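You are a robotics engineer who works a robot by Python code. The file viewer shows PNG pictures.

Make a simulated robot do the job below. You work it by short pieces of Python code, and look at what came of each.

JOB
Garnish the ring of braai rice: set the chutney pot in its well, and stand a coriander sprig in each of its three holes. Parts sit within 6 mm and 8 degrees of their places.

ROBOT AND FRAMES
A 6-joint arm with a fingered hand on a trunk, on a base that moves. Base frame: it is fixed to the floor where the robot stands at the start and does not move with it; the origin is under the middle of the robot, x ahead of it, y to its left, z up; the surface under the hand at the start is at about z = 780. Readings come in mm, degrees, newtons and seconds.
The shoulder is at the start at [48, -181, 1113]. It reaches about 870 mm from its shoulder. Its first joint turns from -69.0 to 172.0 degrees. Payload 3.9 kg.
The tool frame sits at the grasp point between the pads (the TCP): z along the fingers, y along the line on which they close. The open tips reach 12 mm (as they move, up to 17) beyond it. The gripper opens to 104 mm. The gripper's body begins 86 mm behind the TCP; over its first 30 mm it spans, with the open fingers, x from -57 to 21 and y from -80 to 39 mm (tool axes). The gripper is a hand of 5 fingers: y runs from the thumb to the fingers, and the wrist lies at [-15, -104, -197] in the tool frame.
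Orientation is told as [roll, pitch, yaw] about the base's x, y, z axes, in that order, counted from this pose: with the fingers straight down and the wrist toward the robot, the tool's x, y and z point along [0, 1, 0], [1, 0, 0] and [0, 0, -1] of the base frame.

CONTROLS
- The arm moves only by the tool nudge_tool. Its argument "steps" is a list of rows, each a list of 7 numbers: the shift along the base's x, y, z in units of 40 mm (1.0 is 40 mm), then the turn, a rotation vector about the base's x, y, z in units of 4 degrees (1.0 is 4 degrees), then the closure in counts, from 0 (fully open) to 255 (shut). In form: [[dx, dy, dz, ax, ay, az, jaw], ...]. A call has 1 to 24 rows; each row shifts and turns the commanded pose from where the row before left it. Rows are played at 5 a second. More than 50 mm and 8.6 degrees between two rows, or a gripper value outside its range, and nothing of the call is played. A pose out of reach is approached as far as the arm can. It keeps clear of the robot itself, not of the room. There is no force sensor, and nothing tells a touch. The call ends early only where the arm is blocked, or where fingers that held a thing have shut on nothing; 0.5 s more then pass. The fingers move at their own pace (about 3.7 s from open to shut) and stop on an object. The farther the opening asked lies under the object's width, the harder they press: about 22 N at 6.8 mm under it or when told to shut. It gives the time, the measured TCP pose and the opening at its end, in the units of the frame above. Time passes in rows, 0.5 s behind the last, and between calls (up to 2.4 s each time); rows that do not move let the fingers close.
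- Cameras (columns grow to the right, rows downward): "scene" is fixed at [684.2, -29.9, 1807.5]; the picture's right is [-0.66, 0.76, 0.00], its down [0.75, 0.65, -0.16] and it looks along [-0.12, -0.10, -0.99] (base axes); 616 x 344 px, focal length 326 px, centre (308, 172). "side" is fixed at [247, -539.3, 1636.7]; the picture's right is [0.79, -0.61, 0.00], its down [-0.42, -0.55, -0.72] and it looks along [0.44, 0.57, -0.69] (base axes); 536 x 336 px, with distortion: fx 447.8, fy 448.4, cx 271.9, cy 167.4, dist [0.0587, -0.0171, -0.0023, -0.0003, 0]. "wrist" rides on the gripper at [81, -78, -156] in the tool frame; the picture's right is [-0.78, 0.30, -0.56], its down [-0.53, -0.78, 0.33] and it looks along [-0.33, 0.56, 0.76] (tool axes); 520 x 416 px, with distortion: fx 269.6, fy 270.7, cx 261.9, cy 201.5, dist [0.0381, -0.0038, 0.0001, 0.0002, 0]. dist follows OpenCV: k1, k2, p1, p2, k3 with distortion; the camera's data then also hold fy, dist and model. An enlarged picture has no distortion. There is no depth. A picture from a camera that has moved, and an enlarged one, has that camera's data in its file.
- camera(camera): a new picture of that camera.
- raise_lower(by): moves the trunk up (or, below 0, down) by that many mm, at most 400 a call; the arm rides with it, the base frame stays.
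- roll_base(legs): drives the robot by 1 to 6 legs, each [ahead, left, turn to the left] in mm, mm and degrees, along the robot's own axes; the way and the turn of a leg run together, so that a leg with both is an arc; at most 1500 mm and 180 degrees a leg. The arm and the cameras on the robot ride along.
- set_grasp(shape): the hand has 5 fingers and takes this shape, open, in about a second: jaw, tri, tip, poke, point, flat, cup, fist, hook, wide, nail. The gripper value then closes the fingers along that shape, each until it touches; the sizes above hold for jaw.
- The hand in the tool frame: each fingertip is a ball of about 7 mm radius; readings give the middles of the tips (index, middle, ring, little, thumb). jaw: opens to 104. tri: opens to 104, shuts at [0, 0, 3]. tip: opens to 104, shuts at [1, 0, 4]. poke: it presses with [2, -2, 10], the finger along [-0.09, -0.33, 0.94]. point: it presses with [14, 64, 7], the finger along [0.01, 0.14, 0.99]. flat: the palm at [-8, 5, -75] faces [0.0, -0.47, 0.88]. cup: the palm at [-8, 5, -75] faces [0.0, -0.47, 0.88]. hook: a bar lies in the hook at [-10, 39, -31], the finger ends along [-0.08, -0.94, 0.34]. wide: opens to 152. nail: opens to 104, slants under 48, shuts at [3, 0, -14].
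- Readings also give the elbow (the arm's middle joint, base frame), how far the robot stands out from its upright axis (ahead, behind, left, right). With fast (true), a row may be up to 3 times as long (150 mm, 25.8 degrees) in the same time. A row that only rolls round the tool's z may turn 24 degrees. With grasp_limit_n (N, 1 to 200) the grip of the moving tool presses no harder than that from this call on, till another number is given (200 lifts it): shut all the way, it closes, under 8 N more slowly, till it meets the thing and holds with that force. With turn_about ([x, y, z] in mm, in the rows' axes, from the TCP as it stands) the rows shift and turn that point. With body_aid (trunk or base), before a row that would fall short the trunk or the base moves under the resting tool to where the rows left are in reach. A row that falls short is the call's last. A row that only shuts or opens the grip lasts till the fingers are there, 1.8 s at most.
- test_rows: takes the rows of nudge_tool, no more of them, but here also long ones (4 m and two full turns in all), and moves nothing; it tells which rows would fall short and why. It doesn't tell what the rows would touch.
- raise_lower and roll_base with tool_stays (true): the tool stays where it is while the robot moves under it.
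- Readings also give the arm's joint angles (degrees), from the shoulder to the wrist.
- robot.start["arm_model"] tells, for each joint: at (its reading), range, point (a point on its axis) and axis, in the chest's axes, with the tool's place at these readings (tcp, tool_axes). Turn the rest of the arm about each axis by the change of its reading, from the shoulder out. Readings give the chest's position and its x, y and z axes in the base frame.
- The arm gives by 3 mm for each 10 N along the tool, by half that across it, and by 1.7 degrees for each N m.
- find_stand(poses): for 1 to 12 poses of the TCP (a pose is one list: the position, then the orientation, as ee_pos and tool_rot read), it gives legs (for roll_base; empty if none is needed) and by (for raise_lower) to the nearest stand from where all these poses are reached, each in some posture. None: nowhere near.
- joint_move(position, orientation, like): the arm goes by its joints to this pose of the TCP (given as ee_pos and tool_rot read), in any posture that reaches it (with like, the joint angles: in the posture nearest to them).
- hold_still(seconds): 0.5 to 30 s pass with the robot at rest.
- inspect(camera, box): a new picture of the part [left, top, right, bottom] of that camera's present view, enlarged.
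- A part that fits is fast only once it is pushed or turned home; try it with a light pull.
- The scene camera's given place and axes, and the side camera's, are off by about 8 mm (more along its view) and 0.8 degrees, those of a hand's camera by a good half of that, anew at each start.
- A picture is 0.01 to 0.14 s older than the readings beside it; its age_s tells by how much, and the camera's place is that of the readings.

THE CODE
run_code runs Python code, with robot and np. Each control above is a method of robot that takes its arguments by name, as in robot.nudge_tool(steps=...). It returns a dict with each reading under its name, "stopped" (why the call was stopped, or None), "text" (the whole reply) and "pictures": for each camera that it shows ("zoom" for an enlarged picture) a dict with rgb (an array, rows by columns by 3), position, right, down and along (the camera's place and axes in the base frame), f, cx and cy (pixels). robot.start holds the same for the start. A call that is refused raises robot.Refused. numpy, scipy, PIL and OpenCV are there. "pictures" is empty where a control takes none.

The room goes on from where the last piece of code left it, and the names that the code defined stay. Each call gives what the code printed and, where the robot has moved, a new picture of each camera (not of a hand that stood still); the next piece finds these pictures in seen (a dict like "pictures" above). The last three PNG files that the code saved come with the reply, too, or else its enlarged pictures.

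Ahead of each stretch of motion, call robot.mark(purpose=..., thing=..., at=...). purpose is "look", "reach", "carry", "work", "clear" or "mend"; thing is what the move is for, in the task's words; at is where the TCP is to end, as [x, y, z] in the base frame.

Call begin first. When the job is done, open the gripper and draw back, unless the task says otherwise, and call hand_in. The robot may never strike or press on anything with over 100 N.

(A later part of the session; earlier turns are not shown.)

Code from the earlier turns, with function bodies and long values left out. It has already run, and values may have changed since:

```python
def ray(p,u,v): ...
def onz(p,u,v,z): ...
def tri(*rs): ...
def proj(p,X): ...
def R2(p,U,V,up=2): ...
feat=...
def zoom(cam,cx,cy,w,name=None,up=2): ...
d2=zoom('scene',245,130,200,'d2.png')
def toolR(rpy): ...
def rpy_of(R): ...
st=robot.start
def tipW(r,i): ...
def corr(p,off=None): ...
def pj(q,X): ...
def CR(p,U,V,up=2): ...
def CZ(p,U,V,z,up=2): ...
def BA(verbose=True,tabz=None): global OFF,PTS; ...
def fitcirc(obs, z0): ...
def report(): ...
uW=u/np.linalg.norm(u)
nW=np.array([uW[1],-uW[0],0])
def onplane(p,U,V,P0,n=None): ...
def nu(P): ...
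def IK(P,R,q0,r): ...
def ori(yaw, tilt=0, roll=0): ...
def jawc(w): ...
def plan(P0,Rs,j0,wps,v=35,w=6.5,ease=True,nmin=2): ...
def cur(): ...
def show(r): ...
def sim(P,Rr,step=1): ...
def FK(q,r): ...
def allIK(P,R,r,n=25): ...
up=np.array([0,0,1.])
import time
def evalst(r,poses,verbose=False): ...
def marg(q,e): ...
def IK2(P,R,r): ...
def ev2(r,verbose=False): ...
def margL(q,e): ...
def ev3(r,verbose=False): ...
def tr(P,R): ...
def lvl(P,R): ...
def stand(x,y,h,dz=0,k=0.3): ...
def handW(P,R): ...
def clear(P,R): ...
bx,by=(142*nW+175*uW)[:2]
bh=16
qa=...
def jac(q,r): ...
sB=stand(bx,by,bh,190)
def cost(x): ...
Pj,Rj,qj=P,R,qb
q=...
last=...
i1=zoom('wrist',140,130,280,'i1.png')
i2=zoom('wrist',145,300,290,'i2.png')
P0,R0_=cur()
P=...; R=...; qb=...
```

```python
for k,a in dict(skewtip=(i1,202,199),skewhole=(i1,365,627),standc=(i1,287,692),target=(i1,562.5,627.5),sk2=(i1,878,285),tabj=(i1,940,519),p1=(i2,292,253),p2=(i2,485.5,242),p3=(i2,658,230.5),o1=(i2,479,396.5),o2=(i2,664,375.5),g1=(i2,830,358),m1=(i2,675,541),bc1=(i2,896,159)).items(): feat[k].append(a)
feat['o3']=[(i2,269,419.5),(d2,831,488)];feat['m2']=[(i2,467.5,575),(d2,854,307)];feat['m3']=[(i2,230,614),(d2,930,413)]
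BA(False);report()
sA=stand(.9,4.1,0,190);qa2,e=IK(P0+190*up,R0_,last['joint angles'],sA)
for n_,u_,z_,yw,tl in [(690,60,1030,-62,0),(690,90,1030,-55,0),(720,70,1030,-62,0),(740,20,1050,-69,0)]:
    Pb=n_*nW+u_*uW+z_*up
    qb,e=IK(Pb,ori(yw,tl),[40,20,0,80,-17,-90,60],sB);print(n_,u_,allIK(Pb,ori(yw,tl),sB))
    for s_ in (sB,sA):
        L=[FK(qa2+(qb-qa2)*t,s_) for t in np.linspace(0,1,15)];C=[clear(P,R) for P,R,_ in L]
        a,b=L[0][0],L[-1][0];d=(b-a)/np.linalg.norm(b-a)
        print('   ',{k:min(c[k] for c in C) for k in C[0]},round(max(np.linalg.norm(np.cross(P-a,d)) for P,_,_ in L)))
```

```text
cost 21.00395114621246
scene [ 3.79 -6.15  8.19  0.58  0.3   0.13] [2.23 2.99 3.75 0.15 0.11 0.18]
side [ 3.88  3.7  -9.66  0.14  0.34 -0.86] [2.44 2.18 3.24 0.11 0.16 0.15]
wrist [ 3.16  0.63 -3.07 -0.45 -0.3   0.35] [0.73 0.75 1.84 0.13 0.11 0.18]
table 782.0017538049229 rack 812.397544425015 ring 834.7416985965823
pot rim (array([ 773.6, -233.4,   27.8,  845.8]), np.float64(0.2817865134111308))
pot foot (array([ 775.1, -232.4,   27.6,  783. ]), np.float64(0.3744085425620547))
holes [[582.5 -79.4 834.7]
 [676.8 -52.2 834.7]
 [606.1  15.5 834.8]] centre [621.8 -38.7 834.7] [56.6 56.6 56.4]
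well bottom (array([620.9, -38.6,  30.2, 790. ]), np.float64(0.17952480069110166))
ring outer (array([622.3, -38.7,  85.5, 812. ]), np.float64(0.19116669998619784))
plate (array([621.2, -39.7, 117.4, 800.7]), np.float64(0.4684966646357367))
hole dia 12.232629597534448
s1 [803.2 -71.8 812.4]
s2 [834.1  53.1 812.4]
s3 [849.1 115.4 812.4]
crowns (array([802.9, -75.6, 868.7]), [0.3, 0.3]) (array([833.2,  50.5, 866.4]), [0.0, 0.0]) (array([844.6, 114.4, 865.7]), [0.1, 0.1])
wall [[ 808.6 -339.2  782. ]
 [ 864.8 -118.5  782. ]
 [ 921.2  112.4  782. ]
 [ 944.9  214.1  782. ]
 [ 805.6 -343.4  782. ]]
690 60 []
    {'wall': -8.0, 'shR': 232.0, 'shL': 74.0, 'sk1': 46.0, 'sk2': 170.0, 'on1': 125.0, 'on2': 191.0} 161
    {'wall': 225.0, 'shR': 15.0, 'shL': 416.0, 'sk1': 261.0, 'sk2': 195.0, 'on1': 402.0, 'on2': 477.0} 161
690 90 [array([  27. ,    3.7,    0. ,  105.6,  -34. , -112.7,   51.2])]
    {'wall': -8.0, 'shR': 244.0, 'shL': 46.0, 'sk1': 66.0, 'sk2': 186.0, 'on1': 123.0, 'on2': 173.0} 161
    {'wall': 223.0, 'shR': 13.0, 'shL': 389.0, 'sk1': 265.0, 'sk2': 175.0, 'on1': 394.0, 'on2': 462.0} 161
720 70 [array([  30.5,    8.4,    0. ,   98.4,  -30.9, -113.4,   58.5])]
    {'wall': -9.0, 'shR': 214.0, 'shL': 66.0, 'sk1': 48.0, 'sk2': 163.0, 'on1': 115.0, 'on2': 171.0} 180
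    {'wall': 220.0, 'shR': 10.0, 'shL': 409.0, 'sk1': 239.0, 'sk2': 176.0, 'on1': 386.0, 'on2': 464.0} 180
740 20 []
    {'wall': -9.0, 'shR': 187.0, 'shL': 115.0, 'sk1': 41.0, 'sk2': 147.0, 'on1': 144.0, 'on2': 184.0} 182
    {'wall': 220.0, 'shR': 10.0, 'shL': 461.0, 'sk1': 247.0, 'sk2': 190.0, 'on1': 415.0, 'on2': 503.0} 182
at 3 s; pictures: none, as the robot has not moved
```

```python
BA(False,tabz=(780,2));report()
bx,by=(137*nW+172*uW)[:2];bh=16;sB=stand(bx,by,bh,190)
qa=np.array(last['joint angles'])
for qb in [np.array([40,54,0,131,41,-108,84.]),np.array([39,56,0,132,43,-108,90.]),np.array([38,58,0,133,42,-107,100.])]:
    L=[FK(qa+(qb-qa)*t,st) for t in np.linspace(0,1,11)];P,R,_=L[-1]
    print(P,rpy_of(R),'minz',min(a[0][2] for a in L),'det',np.linalg.det(jac(qb,st)),allIK(P,R,st,15));print(tr(P,R))
    C=[clear(*FK(qb,stand(bx*t,by*t,bh*t))[:2]) for t in np.linspace(0,1,21)];print({k:min(c[k] for c in C) for k in C[0]})
    P,R,_=FK(qb,stand(bx,by,bh));q=qb;print(nu(P))
    for dz in (25,50,100,150,190):
        s_=stand(bx,by,bh,dz);q,e=IK(P,R,q,s_);print('  raise',q,round(e,1),round(np.linalg.det(jac(q,s_)),2))
```

```text
cost 21.117582628833876
scene [ 4.02 -5.61  7.31  0.59  0.3   0.11] [2.17 2.77 3.28 0.15 0.11 0.18]
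side [  3.98   3.67 -10.52   0.13   0.33  -0.87] [2.44 2.18 2.69 0.11 0.15 0.15]
wrist [ 3.16  0.67 -2.75 -0.47 -0.3   0.32] [0.72 0.74 1.71 0.12 0.11 0.16]
table 780.4535814730467 rack 811.0145554470055 ring 833.4407448097583
pot rim (array([ 774.2, -233.2,   27.8,  844.5]), np.float64(0.2814699002786085))
pot foot (array([ 775.8, -232.1,   27.7,  781.5]), np.float64(0.3757849254439769))
holes [[582.6 -79.  833.4]
 [677.1 -51.7 833.4]
 [606.3  16.2 833.5]] centre [622.  -38.1 833.4] [56.7 56.7 56.6]
well bottom (array([621.1, -38. ,  30.3, 788.5]), np.float64(0.1799079231598668))
ring outer (array([622.5, -38.1,  85.7, 810.5]), np.float64(0.1917194005229561))
plate (array([621.3, -39.1, 117.7, 799.4]), np.float64(0.4688514175192324))
hole dia 12.259126460841285
s1 [803.8 -71.2 811. ]
s2 [834.7  53.9 811. ]
s3 [849.7 116.4 811. ]
crowns (array([803.5, -75. , 867.5]), [0.3, 0.3]) (array([833.8,  51.3, 865.1]), [0.0, 0.0]) (array([845.2, 115.4, 864.4]), [0.1, 0.1])
wall [[ 809.4 -339.3  780.5]
 [ 865.6 -118.   780.5]
 [ 922.   113.4  780.5]
 [ 945.7  215.4  780.5]
 [ 806.4 -343.4  780.5]]
[ 499.8 -374.9 1051.4] [ 29.2  -2.  -50.6] minz 1051.093598078843 det -0.1618407434993396 [array([ 15.9,  98.4,   0. , 133.1,  57.7, -69.1, 111.1]), array([ 11.9, 117.4,   0. , 110.8, -99. ,  49.1, -86. ]), array([  40.,   54.,    0.,  131.,   41., -108.,   84.])]
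every row is in reach
{'wall': 47.0, 'shR': 114.0, 'shL': 131.0, 'sk1': 33.0, 'sk2': 97.0, 'on1': 123.0, 'on2': 170.0}
[ 758.5   92.1 1051.4]
  raise [  34.7   52.7    0.   130.5   37.5 -104.4   83.4] 0.0 -0.18
  raise [  30.3   50.     0.   129.4   33.4 -101.5   81.8] 0.0 -0.21
  raise [ 23.3  43.3   0.  125.8  25.  -95.8  77.2] 0.0 -0.32
  raise [ 18.   36.5   0.  120.6  17.9 -89.1  72.7] 0.0 -0.46
  raise [ 14.7  31.7   0.  115.5  13.3 -83.1  69.6] 0.0 -0.6
[ 495.5 -373.4 1050.4] [ 30.9   0.4 -53.6] minz 1049.9031512382123 det -0.14115745113419 [array([ 12.9, 116.2,   0. , 111.5, -99. ,  51.3, -82.5]), array([  39.,   56.,    0.,  132.,   43., -108.,   90.]), array([ 17.4,  96.4,   0. , 133.8,  58.4, -72.2, 114. ])]
every row is in reach
{'wall': 52.0, 'shR': 119.0, 'shL': 136.0, 'sk1': 36.0, 'sk2': 102.0, 'on1': 119.0, 'on2': 169.0}
[ 754.    91.3 1050.4]
  raise [  33.7   54.5    0.   131.5   39.2 -104.6   89.2] 0.0 -0.16
  raise [  29.4   51.5    0.   130.3   34.8 -102.    87.4] 0.0 -0.19
  raise [ 22.6  44.1   0.  126.7  25.8 -96.8  82.3] 0.0 -0.3
  raise [ 17.4  36.9   0.  121.5  18.3 -90.4  77.4] 0.0 -0.44
  raise [ 14.1  31.9   0.  116.4  13.6 -84.4  74.1] 0.0 -0.58
[ 496.9 -378.8 1060. ] [ 36.3   2.3 -60.7] minz 1051.4944117337218 det -0.11629195871100337 [array([  38.,   58.,    0.,  133.,   42., -107.,  100.]), array([ 19.8,  92.2,   0. , 134.7,  55.4, -77.3, 121.4]), array([  41.2,   77.5,    0. ,  114.4, -121.1,   89.6,  -88. ]), array([  15.1,  115. ,    0. ,  112.8, -102.3,   53.9,  -71.9])]
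every row is in reach
{'wall': 51.0, 'shR': 115.0, 'shL': 147.0, 'sk1': 37.0, 'sk2': 102.0, 'on1': 124.0, 'on2': 178.0}
[ 757.8   87.3 1060. ]
  raise [  32.6   56.5    0.   132.5   38.1 -103.6   99.4] 0.0 -0.13
  raise [  28.3   53.2    0.   131.4   33.4 -101.2   97.5] 0.0 -0.16
  raise [ 21.7  45.2   0.  127.7  24.1 -96.3  92.1] 0.0 -0.27
  raise [ 16.5  37.6   0.  122.5  16.3 -89.9  87.1] 0.0 -0.42
  raise [ 13.2  32.4   0.  117.4  11.5 -83.8  83.9] 0.0 -0.55
at 3 s; pictures: scene, wrist, side
```

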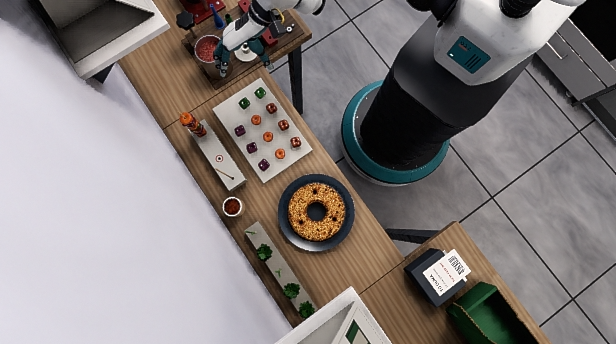

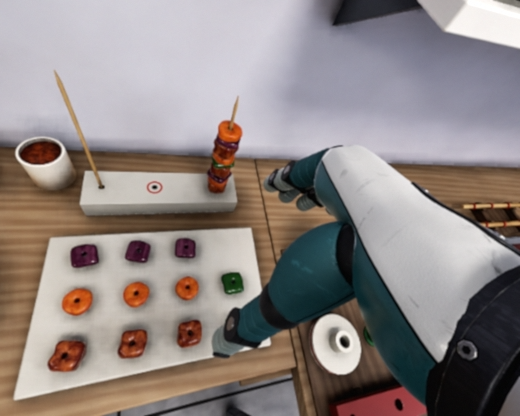

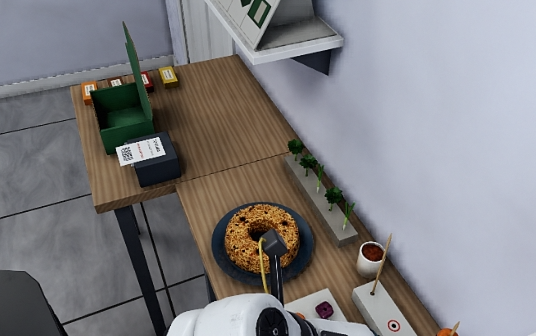

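```python
qj=np.array([40,55,0,131,41,-105,86.]);Pj,Rj,_=FK(qj,st);print(Pj,rpy_of(Rj))
last=robot.joint_move(position=[float(a) for a in Pj+[0,-1,-3]],orientation=[float(a) for a in rpy_of(Rj)],like=[float(a) for a in qj]);print(last['text'])
C=[clear(*FK(last['joint angles'],stand(bx*t,by*t,bh*t))[:2]) for t in np.linspace(0,1,21)];print({k:min(c[k] for c in C) for k in C[0]})
```

```text
[ 506.3 -373.9 1062. ] [ 32.3  -2.9 -51. ]
clock: 4.4
ee_pos: [507.4, -374.7, 1058.4]
tool_rot: [32.1, -2.7, -51.3]
opening: 103.8
shape: jaw
fingertips: [[5.9, 58.1, 2.6], [-11.3, 59.2, 4.4], [-28.6, 58.6, 0.1], [-42.4, 57.3, -18.9], [0.2, -58.9, 2.3]]
joint angles: [15.7, 99.4, 0.0, 133.1, 56.0, -66.9, 114.1]
elbow: [72.7, -509.3, 1169.1]
trunk travel left (down, up): [-223.0, 234.0]
robot x, y, heading: [0.9, 4.1, 0.0]
stands out: [560.0, 284.0, 284.0, 586.0]
chest position: [10.5, -5.1, 1117.5]
chest axes: [[0.9895, 0.0005, -0.1446], [0.0, 1.0, 0.0037], [0.1446, -0.0037, 0.9895]]
{'wall': 43.0, 'shR': 109.0, 'shL': 131.0, 'sk1': 39.0, 'sk2': 99.0, 'on1': 133.0, 'on2': 175.0}
at 4 s; pictures: scene, wrist, side
```

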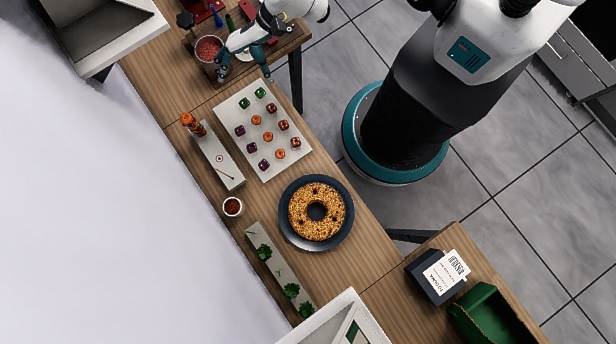

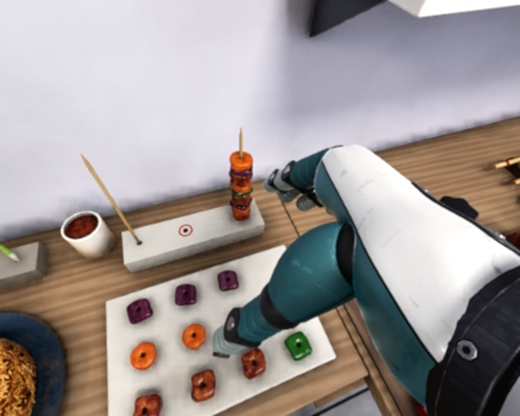

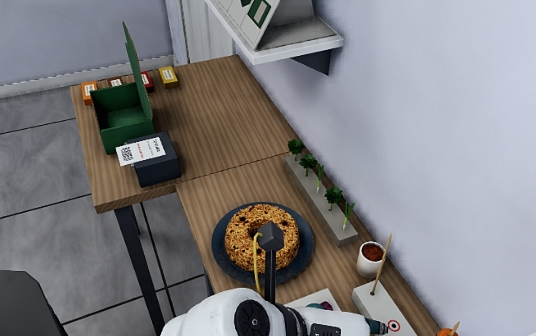

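```python
for q in ([50,5,0,95,-15,-110,70],[50,5,0,95,-15,-100,70],[50,5,0,95,-15,-90,70],[50,5,0,95,-15,-80,70],[50,5,0,95,-15,-70,70],[50,5,0,95,10,-100,0],[50,5,0,95,10,-85,0],[40,20,0,130,15,-85,0],[40,20,0,130,15,-105,80]):
    P,R,_=FK(np.array(q,float),st);s=tr(P,R);print(q,s[s.find('degrees;'):][:80],[a.round() for a in allIK(P,R,st,20)])
import inspect as _i
print(robot.joint_move.__doc__)
```

```text
[50, 5, 0, 95, -15, -110, 70] degrees; another posture of the arm reaches the last pose; with body_aid the rob [array([  50.,    5.,    0.,   95.,  -15., -110.,   70.])]
[50, 5, 0, 95, -15, -100, 70] degrees; another posture of the arm reaches the last pose; with body_aid the rob [array([  50.,    5.,    0.,   95.,  -15., -100.,   70.])]
[50, 5, 0, 95, -15, -90, 70] degrees; another posture of the arm reaches the last pose; with body_aid the rob [array([ 50.,   5.,   0.,  95., -15., -90.,  70.])]
[50, 5, 0, 95, -15, -80, 70] degrees; another posture of the arm reaches the last pose; with body_aid the rob [array([ 50.,   5.,   0.,  95., -15., -80.,  70.])]
[50, 5, 0, 95, -15, -70, 70] degrees; another posture of the arm reaches the last pose; with body_aid the rob [array([ 50.,   5.,   0.,  95., -15., -70.,  70.])]
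[50, 5, 0, 95, 10, -100, 0] degrees; another posture of the arm reaches the last pose; with body_aid the rob [array([  50.,    5.,    0.,   95.,   10., -100.,    0.])]
[50, 5, 0, 95, 10, -85, 0] degrees; another posture of the arm reaches the last pose; with body_aid the rob [array([ 50.,   5.,   0.,  95.,  10., -85.,   0.])]
[40, 20, 0, 130, 15, -85, 0] h [array([  40.,   54.,    0.,  119., -140.,   67., -168.]), array([-12., 122.,   0., 125.,  -8., -38., 116.]), array([ 40.,  20.,   0., 130.,  15., -85.,   0.])]
[40, 20, 0, 130, 15, -105, 80] h [array([  40.,   20.,    0.,  130.,   15., -105.,   80.]), array([  40.,   53.,    0.,  118., -136.,   86.,  -90.]), array([-11., 122.,   0., 132.,  24., -39., 171.])]
None
at 4 s; pictures: scene, wrist, side
```

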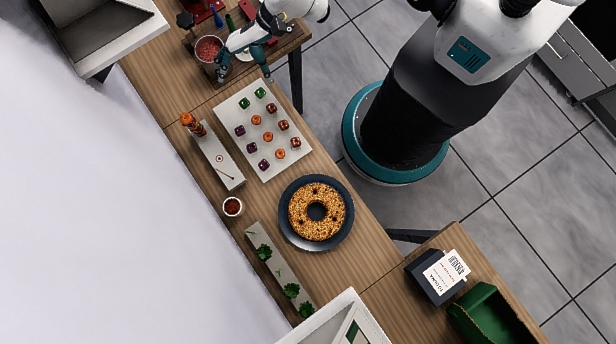

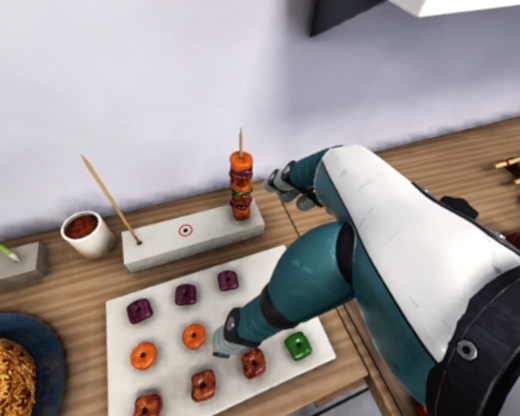

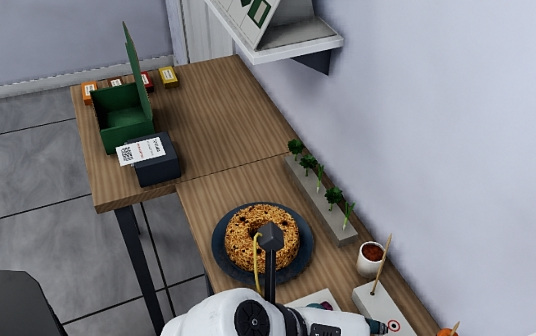

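```python
j1=zoom('wrist',135,215,270,'j1.png')
qa=np.array(last['joint angles'])
for n_,u_,z_,yw,tl in [(720,10,990,-62,25),(720,0,970,-65,20),(730,10,1000,-65,30),(700,10,1000,-60,28)]:
    Pb=n_*nW+u_*uW+z_*up;Rb=ori(yw,tl)
    qb,e=IK(Pb,Rb,[60,5,0,80,-17,-90,60],st);print(Pb,qb,e,allIK(Pb,Rb,st));print(tr(Pb,Rb))
    L=[FK(qa+(qb-qa)*t,st) for t in np.linspace(0,1,21)];C=[clear(P,R) for P,R,_ in L]
    a,b=L[0][0],L[-1][0];d=(b-a)/np.linalg.norm(b-a)
    print('   ',{k:min(c[k] for c in C) for k in C[0]},round(max(np.linalg.norm(np.cross(P-a,d)) for P,_,_ in L)),'minz',min(a[0][2] for a in L),'elbow',L[-1][2][3])
    q=qb
    for s_ in [stand(.9,4.1,0,100),stand(.9,4.1,0,190)]+[stand(bx*t,by*t,bh*t,190) for t in (.33,.66,1)]:
        q,e=IK(Pb,Rb,q,s_);print('      ',q,round(e,1))
```

```text
[ 701.3 -163.3  990. ] [ 65.4 -16.    0.   73.4 -37.  -94.   66. ] 2.6653734435523047e-13 [array([ 65.4, -16. ,   0. ,  73.4, -37. , -94. ,  66. ])]
would fall short: row 1 (row 1: joint 2 at its end (1 is at the shoulder); short by 189.0 mm and 9.0 degrees; another posture of the arm reaches the last pose; with body_aid the robot looks for a place from which the rows are in reach)
    {'wall': 76.0, 'shR': 20.0, 'shL': 175.0, 'sk1': 2.0, 'sk2': -10.0, 'on1': 108.0, 'on2': 180.0} 175 minz 963.1933212214858 elbow [332.4 -91.1 965.5]
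       [ 55.7 -14.3   0.   63.4 -36.5 -79.8  73.8] 0.0
       [ 52.3 -12.1   0.   45.2 -38.  -64.4  84.4] 0.0
       [ 37.1  -4.6   0.   75.3 -30.7 -76.1  75.3] 0.0
       [ 23.4   7.8   0.   97.5 -20.6 -85.6  75.5] 0.0
       [  3.5  30.4   0.  116.9  -4.2 -91.3  92. ] 0.0
[ 698.9 -173.   970. ] [ 66.  -15.4   0.   68.5 -39.6 -95.3  67.6] 4.1591238925982797e-13 [array([ 66. , -15.4,   0. ,  68.5, -39.6, -95.3,  67.6]), array([  64.9,   -2. ,    0. ,   83.1,  151.7,  104.5, -122.9])]
would fall short: row 1 (row 1: joint 2 at its end (1 is at the shoulder); short by 191.0 mm and 12.0 degrees; another posture of the arm reaches the last pose; with body_aid the robot looks for a place from which the rows are in reach)
    {'wall': 78.0, 'shR': 20.0, 'shL': 173.0, 'sk1': -4.0, 'sk2': -10.0, 'on1': 104.0, 'on2': 176.0} 188 minz 943.8789628920645 elbow [334.7 -94.1 968. ]
       [ 57.4 -13.7   0.   56.9 -38.9 -81.3  76.5] 0.0
       [ 56.3 -11.6   0.   34.9 -40.6 -65.   88.9] 0.0
       [ 38.8  -4.4   0.   69.2 -33.5 -77.6  77.5] 0.0
       [ 24.8   7.3   0.   92.3 -23.8 -87.3  76.1] 0.0
       [  5.9  27.4   0.  112.2  -7.7 -94.2  89.1] 0.0
[ 711.  -165.7 1000. ] [ 65.4 -15.8   0.   73.7 -37.3 -91.4  70.9] 4.2565372642730024e-13 [array([ 65.4, -15.8,   0. ,  73.7, -37.3, -91.4,  70.9]), array([  64.5,   -1.1,    0. ,   86.7,  156.4,  100.4, -117.5])]
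would fall short: row 1 (row 1: joint 2 at its end (1 is at the shoulder); short by 188.0 mm and 9.0 degrees; another posture of the arm reaches the last pose; with body_aid the robot looks for a place from which the rows are in reach)
    {'wall': 71.0, 'shR': 19.0, 'shL': 182.0, 'sk1': 2.0, 'sk2': -10.0, 'on1': 114.0, 'on2': 175.0} 174 minz 972.7718352335334 elbow [332.6 -92.1 965.2]
       [ 55.6 -14.1   0.   63.7 -37.1 -77.3  78.9] 0.0
       [ 52.1 -11.9   0.   45.7 -39.2 -62.   89.8] 0.0
       [ 36.9  -4.3   0.   75.6 -31.3 -73.5  80.5] 0.0
       [ 23.2   8.2   0.   97.6 -21.2 -83.1  80.8] 0.0
       [  3.2  31.1   0.  116.9  -5.2 -88.8  97.6] 0.0
[ 681.9 -158.4 1000. ] [ 62.3 -17.3   0.   82.1 -36.5 -95.4  62.6] 4.341513735036792e-13 [array([ 62.3, -17.3,   0. ,  82.1, -36.5, -95.4,  62.6]), array([  61.5,   -0.6,    0. ,   94.2,  159.2,  105. , -123.4])]
would fall short: row 1 (row 1: joint 2 at its end (1 is at the shoulder); short by 174.0 mm and 6.0 degrees; another posture of the arm reaches the last pose; with body_aid the robot looks for a place from which the rows are in reach)
    {'wall': 91.0, 'shR': 29.0, 'shL': 184.0, 'sk1': -5.0, 'sk2': -9.0, 'on1': 120.0, 'on2': 198.0} 153 minz 974.9374532897203 elbow [322.3 -84.  951.6]
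       [ 51.2 -15.5   0.   73.6 -35.4 -81.2  69.9] 0.0
       [ 45.9 -13.1   0.   58.6 -36.  -66.5  79. ] 0.0
       [ 32.7  -5.    0.   84.4 -28.7 -76.9  72.6] 0.0
       [ 19.2   8.6   0.  105.  -18.3 -86.   75.3] 0.0
       [ -3.   35.5   0.  123.6  -1.  -89.3  97.9] 0.0
at 4 s; pictures: scene, wrist, side, j1.png
```

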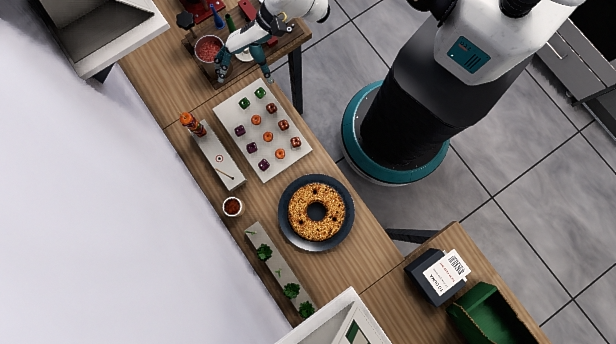

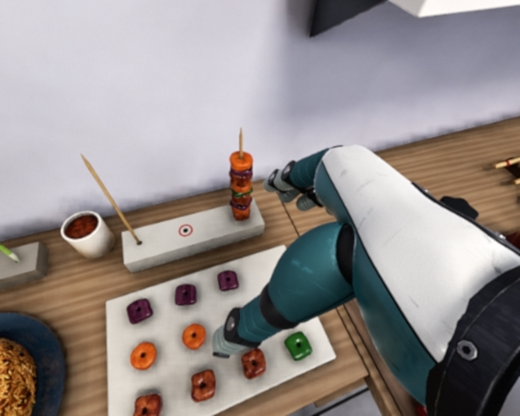

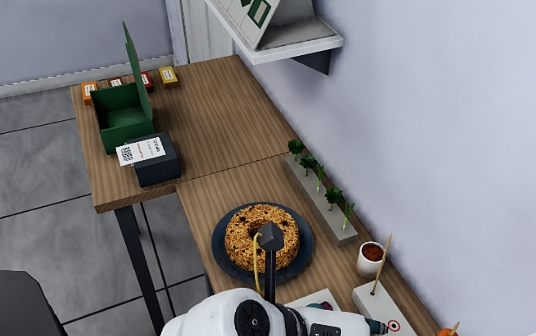

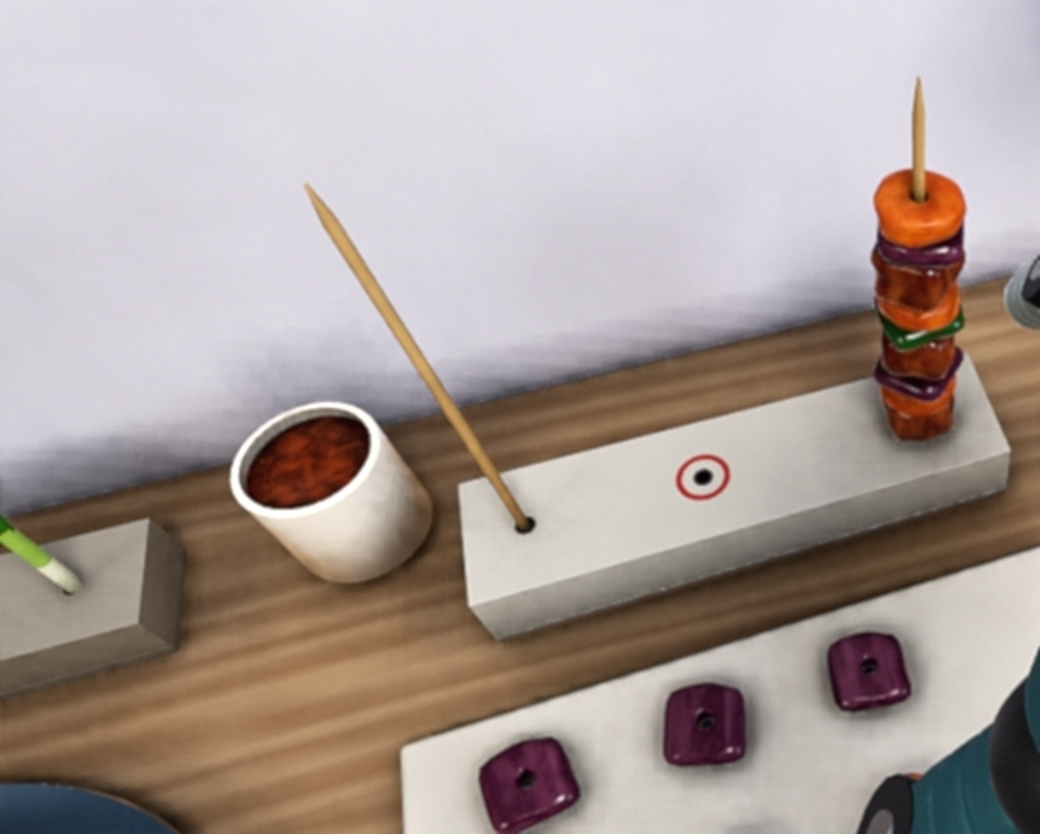

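```python
for k,a in dict(skewtip=(j1,307,184),skewhole=(j1,524.5,525),standc=(j1,469,606),target=(j1,703.5,477),sk2=(j1,918,77),p1=(j1,526,779),p2=(j1,705,721),p3=(j1,869,666),rackc2=(j1,150,518)).items(): feat[k].append(a)
out=[]
for n_ in (620,645,670):
  for u_ in (-20,10,40):
    for z_ in (940,980):
      for yw,tl in [(-45,10),(-45,20),(-60,15),(-60,25)]:
        Pb=n_*nW+u_*uW+z_*up;Rb=ori(yw,tl)
        qb,e=IK(Pb,Rb,[55,-5,0,100,-25,-100,60],st)
        if e>.5 or qb[1]<-20 or qb[5]<-111: continue
        L=[FK(qa+(qb-qa)*t,st) for t in np.linspace(0,1,21)];C=[clear(P,R) for P,R,_ in L];mc=min(min(c.values()) for c in C)
        eu=IK(Pb,Rb,[-25,140,0,125,60,-50,140],st)[1]
        q=qb
        for s_ in [stand(.9,4.1,0,190)]+[stand(bx*t,by*t,bh*t,190) for t in (.5,1)]: q,e=IK(Pb,Rb,q,s_)
        out.append((mc,n_,u_,z_,yw,tl,qb.round().tolist(),round(eu),round(min(a[0][2] for a in L)),q.round().tolist(),round(np.linalg.det(jac(q,s_)),2)))
out.sort(reverse=True)
for o in out[:25]: print(*o)
```

```text
29.0 620 -20 940 -45 20 [48.0, -18.0, 0.0, 103.0, -32.0, -102.0, 40.0] 86 933 [-38.0, 65.0, 0.0, 131.0, 3.0, -68.0, 120.0] -0.03
27.0 620 -20 980 -45 20 [54.0, -18.0, 0.0, 103.0, -33.0, -107.0, 39.0] 88 967 [-33.0, 66.0, 0.0, 136.0, 7.0, -77.0, 118.0] 0.0
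21.0 620 -20 940 -45 10 [52.0, -20.0, 0.0, 96.0, -40.0, -104.0, 36.0] 113 927 [-19.0, 41.0, 0.0, 130.0, 3.0, -88.0, 87.0] -0.26
20.0 620 -20 980 -45 10 [58.0, -19.0, 0.0, 95.0, -40.0, -108.0, 34.0] 116 960 [-22.0, 56.0, 0.0, 136.0, 12.0, -91.0, 99.0] -0.08
16.0 645 -20 940 -60 25 [49.0, -19.0, 0.0, 97.0, -40.0, -97.0, 56.0] 115 931 [-20.0, 39.0, 0.0, 126.0, -5.0, -81.0, 107.0] -0.32
15.0 645 -20 980 -60 25 [55.0, -19.0, 0.0, 96.0, -40.0, -101.0, 55.0] 113 965 [-22.0, 50.0, 0.0, 132.0, 3.0, -86.0, 115.0] -0.15
14.0 645 -20 940 -45 20 [51.0, -15.0, 0.0, 98.0, -29.0, -100.0, 42.0] 92 933 [-28.0, 56.0, 0.0, 127.0, 6.0, -70.0, 107.0] -0.15
13.0 645 -20 980 -45 20 [56.0, -15.0, 0.0, 97.0, -29.0, -105.0, 41.0] 94 967 [-31.0, 69.0, 0.0, 132.0, 11.0, -73.0, 118.0] 0.0
11.0 645 -20 940 -60 15 [54.0, -19.0, 0.0, 88.0, -44.0, -101.0, 53.0] 132 924 [-10.0, 31.0, 0.0, 124.0, -6.0, -94.0, 91.0] -0.43
9.0 645 10 940 -45 20 [51.0, -20.0, 0.0, 95.0, -33.0, -98.0, 43.0] 116 928 [-16.0, 37.0, 0.0, 127.0, 1.0, -79.0, 89.0] -0.34
9.0 645 -20 980 -60 15 [59.0, -19.0, 0.0, 88.0, -44.0, -106.0, 51.0] 136 957 [-8.0, 37.0, 0.0, 129.0, -0.0, -101.0, 93.0] -0.3
6.0 645 10 980 -45 20 [57.0, -19.0, 0.0, 94.0, -33.0, -102.0, 42.0] 116 961 [-17.0, 47.0, 0.0, 132.0, 7.0, -84.0, 96.0] -0.19
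6.0 645 -20 940 -45 10 [55.0, -17.0, 0.0, 90.0, -37.0, -102.0, 38.0] 119 927 [-14.0, 40.0, 0.0, 125.0, 4.0, -88.0, 84.0] -0.33
5.0 645 -20 980 -45 10 [60.0, -17.0, 0.0, 89.0, -37.0, -107.0, 37.0] 123 959 [-14.0, 50.0, 0.0, 131.0, 12.0, -92.0, 91.0] -0.17
1.0 670 -20 940 -45 20 [54.0, -13.0, 0.0, 92.0, -27.0, -98.0, 45.0] 100 933 [-21.0, 52.0, 0.0, 123.0, 8.0, -71.0, 100.0] -0.24
1.0 670 -20 940 -60 25 [52.0, -17.0, 0.0, 91.0, -37.0, -95.0, 59.0] 121 931 [-15.0, 38.0, 0.0, 122.0, -3.0, -81.0, 104.0] -0.39
-0.0 670 -20 980 -45 20 [59.0, -13.0, 0.0, 92.0, -27.0, -102.0, 44.0] 101 966 [-28.0, 72.0, 0.0, 128.0, 15.0, -70.0, 118.0] 0.0
-1.0 670 -20 980 -60 25 [57.0, -16.0, 0.0, 91.0, -37.0, -99.0, 57.0] 119 964 [-16.0, 47.0, 0.0, 128.0, 4.0, -86.0, 109.0] -0.23
-4.0 670 -20 940 -60 15 [57.0, -17.0, 0.0, 82.0, -41.0, -100.0, 56.0] 140 924 [-6.0, 32.0, 0.0, 119.0, -4.0, -93.0, 90.0] -0.51
-5.0 670 -20 980 -60 15 [62.0, -17.0, 0.0, 82.0, -41.0, -104.0, 54.0] 142 956 [-4.0, 36.0, 0.0, 124.0, 0.0, -99.0, 91.0] -0.38
-6.0 670 10 940 -45 20 [54.0, -17.0, 0.0, 89.0, -31.0, -96.0, 46.0] 124 928 [-12.0, 37.0, 0.0, 122.0, 3.0, -79.0, 87.0] -0.41
-8.0 670 10 980 -45 20 [59.0, -17.0, 0.0, 88.0, -30.0, -100.0, 45.0] 124 960 [-11.0, 45.0, 0.0, 128.0, 9.0, -84.0, 91.0] -0.27
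-8.0 670 10 980 -45 10 [64.0, -18.0, 0.0, 80.0, -37.0, -102.0, 42.0] 151 951 [0.0, 32.0, 0.0, 124.0, 1.0, -98.0, 72.0] -0.43
-8.0 670 10 980 -60 15 [63.0, -20.0, 0.0, 78.0, -44.0, -102.0, 57.0] 164 948 [3.0, 25.0, 0.0, 122.0, -9.0, -102.0, 82.0] -0.52
-8.0 670 10 940 -45 10 [59.0, -18.0, 0.0, 81.0, -37.0, -98.0, 43.0] 148 920 [-3.0, 28.0, 0.0, 119.0, -3.0, -91.0, 72.0] -0.55
at 4 s; pictures: none, as the robot has not moved
```

```python
P0,R0_=cur()
for k in (0.17,0.35):
  sA=stand(.9,4.1,0,195,k);qa2=qa
  for dz in (50,100,150,195): qa2,e=IK(P0+dz*up,R0_,qa2,stand(.9,4.1,0,dz,k))
  print(qa2,e);out=[]
  for n_ in (620,650,680):
    for u_ in (-50,-20,10):
      for z_ in (1000,1050,1100):
        for yw,tl in [(-45,10),(-60,10),(-60,20),(-69,15)]:
          Pb=n_*nW+u_*uW+z_*up;Rb=ori(yw,tl)
          qb,e=IK(Pb,Rb,[55,-5,0,100,-25,-100,60],sA)
          if e>.5 or qb[1]<-20 or qb[5]<-111: continue
          L=[FK(qa2+(qb-qa2)*t,sA) for t in np.linspace(0,1,21)];C=[clear(P,R) for P,R,_ in L];mc={k:min(c[k] for c in C) for k in ('shR','sk1','sk2')}
          eu=IK(Pb,Rb,[-25,140,0,125,60,-50,140],sA)[1]
          q=qb
          for s_ in [stand(bx*t,by*t,bh*t,195,k) for t in (.5,1)]: q,e=IK(Pb,Rb,q,s_)
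          out.append((min(mc.values()),n_,u_,z_,yw,tl,list(mc.values()),qb.round().tolist(),round(eu),round(min(a[0][2] for a in L)),q.round().tolist(),round(np.linalg.det(jac(q,s_)),2)))
  out.sort(reverse=True)
  for o in out[:10]: print(*o)
```

```text
[ -3.4 115.    0.  126.9  55.2 -49.7 124.3] 4.1560022880389546e-13
-9.0 620 -50 1100 -60 20 [-9.0, 109.0, 92.0] [40.0, -15.0, 0.0, 93.0, -38.0, -95.0, 56.0] 109 1087 [-8.0, 56.0, 0.0, 144.0, 14.0, -115.0, 111.0] -0.01
-9.0 620 -50 1050 -69 15 [-9.0, 92.0, 61.0] [39.0, -17.0, 0.0, 84.0, -46.0, -94.0, 67.0] 141 1037 [-16.0, 59.0, 0.0, 144.0, 15.0, -115.0, 122.0] 0.0
-9.0 620 -50 1000 -69 15 [-9.0, 90.0, 53.0] [34.0, -16.0, 0.0, 81.0, -45.0, -88.0, 71.0] 150 992 [-27.0, 62.0, 0.0, 140.0, 13.0, -103.0, 128.0] 0.0
-10.0 680 10 1000 -60 20 [-10.0, 23.0, -2.0] [42.0, -16.0, 0.0, 66.0, -40.0, -76.0, 73.0] 194 986 [-5.0, 34.0, 0.0, 129.0, -2.0, -99.0, 93.0] -0.32
-10.0 680 10 1000 -60 10 [-10.0, 21.0, -4.0] [49.0, -16.0, 0.0, 55.0, -43.0, -81.0, 71.0] 203 979 [4.0, 26.0, 0.0, 123.0, -9.0, -109.0, 78.0] -0.47
-10.0 680 10 1000 -69 15 [-10.0, 26.0, 3.0] [48.0, -17.0, 0.0, 55.0, -46.0, -82.0, 83.0] 213 979 [4.0, 23.0, 0.0, 123.0, -14.0, -109.0, 86.0] -0.5
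-10.0 680 -20 1100 -60 20 [-10.0, 68.0, 55.0] [49.0, -14.0, 0.0, 75.0, -36.0, -89.0, 64.0] 151 1078 [-4.0, 65.0, 0.0, 138.0, 25.0, -107.0, 115.0] 0.0
-10.0 680 -20 1050 -69 15 [-10.0, 32.0, 15.0] [49.0, -15.0, 0.0, 63.0, -43.0, -88.0, 75.0] 181 1028 [1.0, 43.0, 0.0, 131.0, 6.0, -115.0, 99.0] -0.2
-10.0 680 -20 1000 -60 20 [-10.0, 21.0, 2.0] [41.0, -13.0, 0.0, 70.0, -37.0, -77.0, 70.0] 170 992 [-18.0, 57.0, 0.0, 131.0, 11.0, -91.0, 115.0] -0.11
-10.0 680 -20 1000 -60 10 [-10.0, 21.0, 1.0] [47.0, -14.0, 0.0, 60.0, -40.0, -82.0, 68.0] 180 985 [-3.0, 39.0, 0.0, 126.0, 3.0, -106.0, 89.0] -0.31
[-12.1 126.8   0.  120.   55.4 -37.9 131.9] 3.921541996412248e-13
-8.0 680 10 1050 -60 10 [-8.0, 19.0, 7.0] [60.0, -15.0, 0.0, 44.0, -40.0, -82.0, 73.0] 214 1001 [17.0, 23.0, 0.0, 119.0, -11.0, -115.0, 70.0] -0.55
-8.0 680 10 1050 -69 15 [-8.0, 25.0, 9.0] [59.0, -16.0, 0.0, 44.0, -43.0, -82.0, 84.0] 223 1000 [17.0, 21.0, 0.0, 118.0, -16.0, -115.0, 78.0] -0.58
-8.0 680 10 1000 -60 10 [-8.0, 19.0, 4.0] [57.0, -14.0, 0.0, 39.0, -41.0, -76.0, 77.0] 222 961 [11.0, 22.0, 0.0, 115.0, -13.0, -107.0, 73.0] -0.65
-8.0 680 10 1000 -69 15 [-8.0, 26.0, 11.0] [56.0, -15.0, 0.0, 39.0, -44.0, -77.0, 88.0] 231 960 [11.0, 19.0, 0.0, 115.0, -17.0, -107.0, 82.0] -0.68
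-8.0 680 -20 1000 -60 10 [-8.0, 27.0, 8.0] [54.0, -12.0, 0.0, 45.0, -39.0, -77.0, 73.0] 199 970 [7.0, 31.0, 0.0, 118.0, -3.0, -106.0, 80.0] -0.52
-8.0 680 -20 1000 -69 15 [-8.0, 36.0, 15.0] [53.0, -13.0, 0.0, 46.0, -42.0, -78.0, 84.0] 208 969 [7.0, 28.0, 0.0, 118.0, -8.0, -107.0, 88.0] -0.55
-8.0 680 -50 1000 -60 10 [-8.0, 34.0, 12.0] [52.0, -9.0, 0.0, 50.0, -36.0, -78.0, 70.0] 176 978 [-0.0, 43.0, 0.0, 120.0, 7.0, -103.0, 89.0] -0.36
-8.0 680 -50 1000 -69 15 [-8.0, 38.0, 20.0] [51.0, -10.0, 0.0, 51.0, -39.0, -79.0, 81.0] 185 978 [0.0, 39.0, 0.0, 120.0, 2.0, -104.0, 97.0] -0.4
-8.0 650 10 1050 -60 10 [-8.0, 47.0, 27.0] [53.0, -17.0, 0.0, 56.0, -42.0, -86.0, 69.0] 204 1004 [12.0, 22.0, 0.0, 124.0, -14.0, -115.0, 70.0] -0.47
-8.0 650 10 1050 -69 15 [-8.0, 54.0, 35.0] [52.0, -18.0, 0.0, 56.0, -45.0, -87.0, 80.0] 213 1003 [12.0, 19.0, 0.0, 124.0, -20.0, -115.0, 77.0] -0.5
at 4 s; pictures: none, as the robot has not moved
```

```python
def IKU(P,R,r):
    best=None
    for q0 in ([-25,135,0,105,75,-50,120],[-15,120,0,110,70,-50,60]):
        q,e=IK(P,R,q0,r)
        if e<.5:
            d=np.linalg.det(jac(q,r))
            m=min(147-q[1],144-q[3],q[0]+66,115-abs(q[5]),164-abs(q[4]),172-abs(q[6]),(d-.08)*100,-q[5]-10)
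        else: m=-e-10
        if best is None or m>best[0]: best=(round(float(m),1),q)
        if m>0: break
    return best
def evG(r,groups):
    m=1e9;o=[]
    for k,(P,dzs,ys) in groups.items():
        b=max((min(IKU(P+d*up,ori(y),r)[0] for d in dzs),y) for y in ys);o.append((k,)+b);m=min(m,b[0])
        if m<0: return -99,o
    return m,o
pot=np.array([774.6,-232.9,844.5]);well=np.array([622,-38.1,833.4]);HO=[PTS[k] for k in('holeA','holeB','holeC')]
SP=[np.array([803.5,-75,867.5]),np.array([833.8,51.3,865.1]),np.array([845.2,115.4,864.4])]
G1={'pot':(pot,(0,),(-69,)),'well':(well,(40,),(-69,-45,-20)),'s1':(SP[0],(20,),(-14,10,30)),'A':(HO[0],(70,),(-70,-45,-20,0))}
G2={'s3':(SP[2],(20,),(-14,10,30)),'C':(HO[2],(70,),(-60,-30,0)),'s2':(SP[1],(20,),(-14,10,30)),'B':(HO[1],(70,),(-60,-30,0))}
t0=time.time()
for Gx in (G1,G2):
    res=[]
    for n_ in (0,50,100):
        for u_ in (-50,50,150,250):
            for h in (16,24,32,40,48,56):
                xy=n_*nW+u_*uW;m,o=evG(stand(xy[0],xy[1],h),Gx);res.append((m,n_,u_,h,o))
    res.sort(reverse=True)
    for a in res[:6]: print(a)
print(time.time()-t0)
```

```text
(12.2, 0, 50, 40, [('pot', 29.1, -69), ('well', 15.1, -45), ('s1', 26.1, -14), ('A', 12.2, -70)])
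(10.4, 0, -50, 48, [('pot', 28.0, -69), ('well', 16.4, -20), ('s1', 23.0, -14), ('A', 10.4, -45)])
(7.3, 0, 150, 24, [('pot', 9.8, -69), ('well', 13.7, -20), ('s1', 7.3, -14), ('A', 11.7, -70)])
(7.2, 0, -50, 40, [('pot', 10.5, -69), ('well', 8.4, -20), ('s1', 7.2, 10), ('A', 9.1, -20)])
(6.6, 0, 50, 32, [('pot', 11.1, -69), ('well', 15.2, -20), ('s1', 6.6, -14), ('A', 8.8, -45)])
(5.2, 0, 250, 16, [('pot', 6.0, -69), ('well', 16.9, -45), ('s1', 5.2, -14), ('A', 14.4, -70)])
(6.4, 50, -50, 56, [('s3', 10.0, 10), ('C', 6.4, -30), ('s2', 23.6, 10), ('B', 17.4, -60)])
(5.3, 0, 50, 48, [('s3', 9.4, 10), ('C', 14.8, -60), ('s2', 16.1, -14), ('B', 5.3, -60)])
(5.1, 0, -50, 56, [('s3', 5.1, 10), ('C', 14.6, -30), ('s2', 15.2, 10), ('B', 23.8, -60)])
(0.6, 50, 150, 32, [('s3', 0.6, 10), ('C', 2.5, -60), ('s2', 9.2, 10), ('B', 16.2, -60)])
(0.4, 50, 250, 24, [('s3', 1.4, 10), ('C', 0.4, -60), ('s2', 8.1, -14), ('B', 16.6, -60)])
(-99, 100, 250, 56, [('s3', -121.7, -14)])
16.554849863052368
at 4 s; pictures: none, as the robot has not moved
```

```python
last=robot.set_grasp(shape='tri');print(last['text'])
k1=zoom('scene',245,52,130,'k1.png')
```

```text
clock: 5.3
ee_pos: [507.4, -374.7, 1058.3]
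tool_rot: [32.0, -2.5, -51.2]
opening: 101.8
shape: tri
fingertips: [[9.2, 57.1, 3.2], [-9.1, 59.0, 3.7], [-25.2, -6.6, -51.8], [-36.3, -8.0, -55.9], [0.2, -58.9, 2.3]]
joint angles: [15.8, 99.3, 0.0, 133.0, 56.1, -66.9, 113.9]
elbow: [70.7, -508.1, 1168.3]
trunk travel left (down, up): [-223.0, 234.0]
robot x, y, heading: [0.9, 4.1, 0.0]
stands out: [562.0, 284.0, 284.0, 586.0]
chest position: [10.5, -5.1, 1117.5]
chest axes: [[0.9895, 0.0006, -0.1446], [0.0, 1.0, 0.0037], [0.1446, -0.0037, 0.9895]]
at 5 s; pictures: scene, wrist, side, k1.png
```

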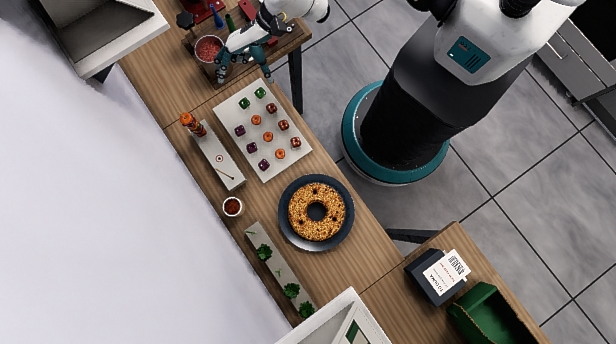

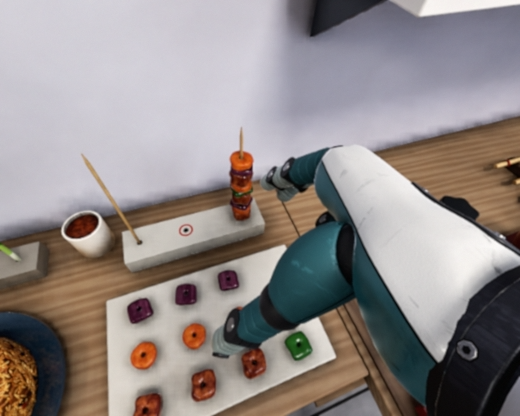

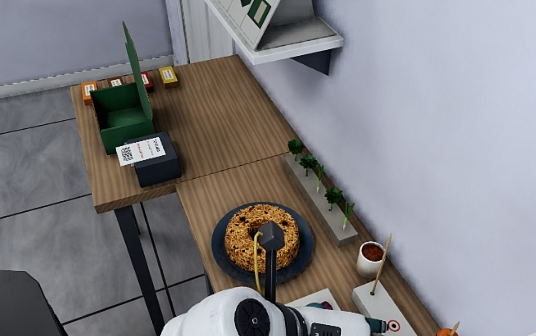

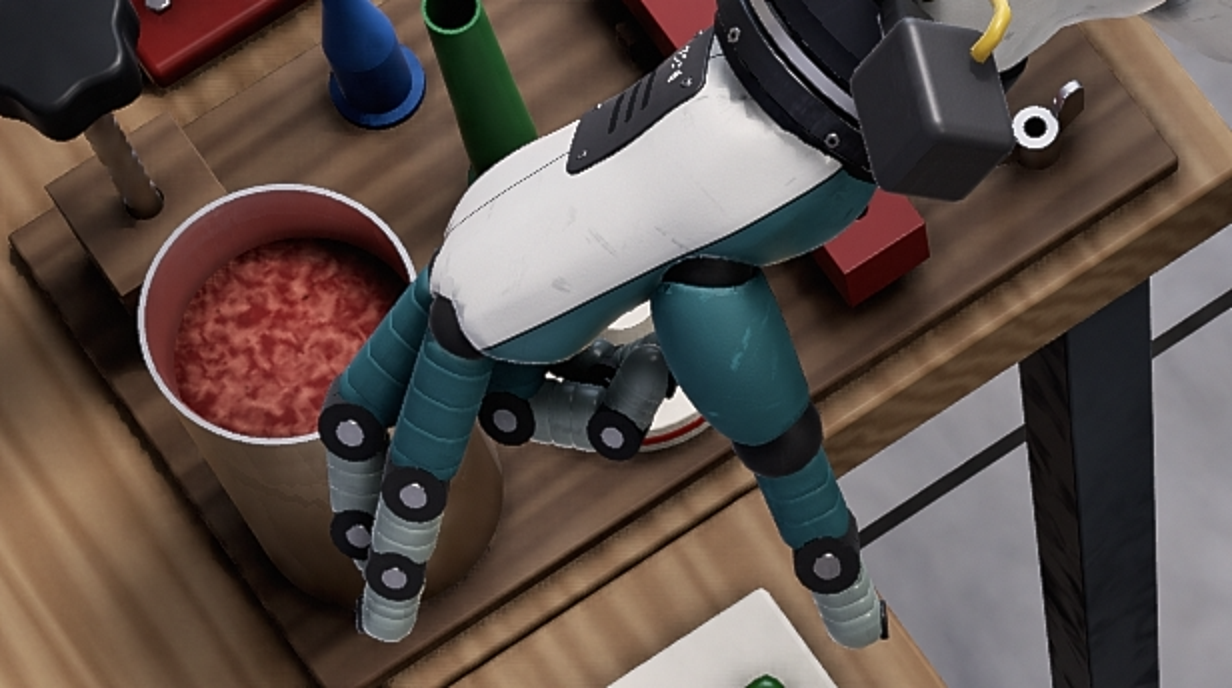

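```python
HS=np.array([[9,57,3,8],[-9,59,4,8],[0,-59,2,8],[9,52,-12,9],[-10,62,-12,9],[8,45,-35,10],[-12,53,-40,10],[-30,22,-36,10],[-27,0,-34,9],[-44,18,-44,10],[-39,-1,-40,9],[6,18,-75,14],[-12,24,-80,14],[-30,18,-80,14],[-44,8,-78,14],[0,-53,-17,10],[2,-48,-48,14],[0,-40,-80,22],[-17,-10,-105,36],[-15,-45,-122,34],[-15,-70,-152,38],[-15,-104,-197,48],[84,-83,-163,22],[45,-78,-158,14]],float)
GA={'s3':(SP[2],(20,),(0,10,20,30)),'A':(HO[0],(70,),(-90,-75,-60,-45)),'pot':(pot,(0,),(-69,)),'well':(well,(40,),(-69,-45,-20)),'s1':(SP[0],(20,),(-50,10,25)),'C':(HO[2],(70,),(-60,-30,0)),'s2':(SP[1],(20,),(10,25)),'B':(HO[1],(70,),(-60,-30,0))}
t0=time.time()
for dz in (0,-80):
    res=[]
    for n_ in (-60,-30,0,30):
        for u_ in (-150,-100,-50,0,50,100):
            for h in np.arange(42,54,3)-u_*0.075:
                xy=n_*nW+u_*uW;m,o=evG(stand(xy[0],xy[1],h,dz),GA);res.append((m,n_,u_,float(h),o))
    res.sort(reverse=True);print(dz)
    for a in res[:5]: print(a)
print(time.time()-t0)
```

```text
0
(0.7, 0, 50, 44.25, [('s3', 0.9, 10), ('A', 0.7, -90), ('pot', 26.3, -69), ('well', 13.3, -69), ('s1', 19.3, -50), ('C', 8.5, -30), ('s2', 9.9, 10), ('B', 28.5, -60)])
(0.4, 0, -100, 58.5, [('s3', 0.4, 10), ('A', 4.9, -75), ('pot', 8.6, -69), ('well', 23.3, -45), ('s1', 19.2, -50), ('C', 20.1, -30), ('s2', 13.2, 10), ('B', 24.2, -60)])
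(-99, 30, 100, 43.5, [('s3', 12.3, 10), ('A', -47.6, -90)])
(-99, 30, 100, 40.5, [('s3', 6.7, 10), ('A', -24.6, -90)])
(-99, 30, 100, 37.5, [('s3', 0.3, 10), ('A', -12.3, -90)])
-80
(0.5, -30, 0, 48.0, [('s3', 0.5, 20), ('A', 1.4, -90), ('pot', 22.3, -69), ('well', 22.1, -69), ('s1', 18.7, -50), ('C', 13.6, -30), ('s2', 11.6, 10), ('B', 24.1, -60)])
(-99, 30, 100, 43.5, [('s3', 17.9, 20), ('A', -65.2, -90)])
(-99, 30, 100, 40.5, [('s3', 9.6, 20), ('A', -41.0, -90)])
(-99, 30, 100, 37.5, [('s3', 1.5, 20), ('A', -17.5, -90)])
(-99, 30, 100, 34.5, [('s3', -25.4, 20)])
29.773305654525757
at 5 s; pictures: none, as the robot has not moved
```

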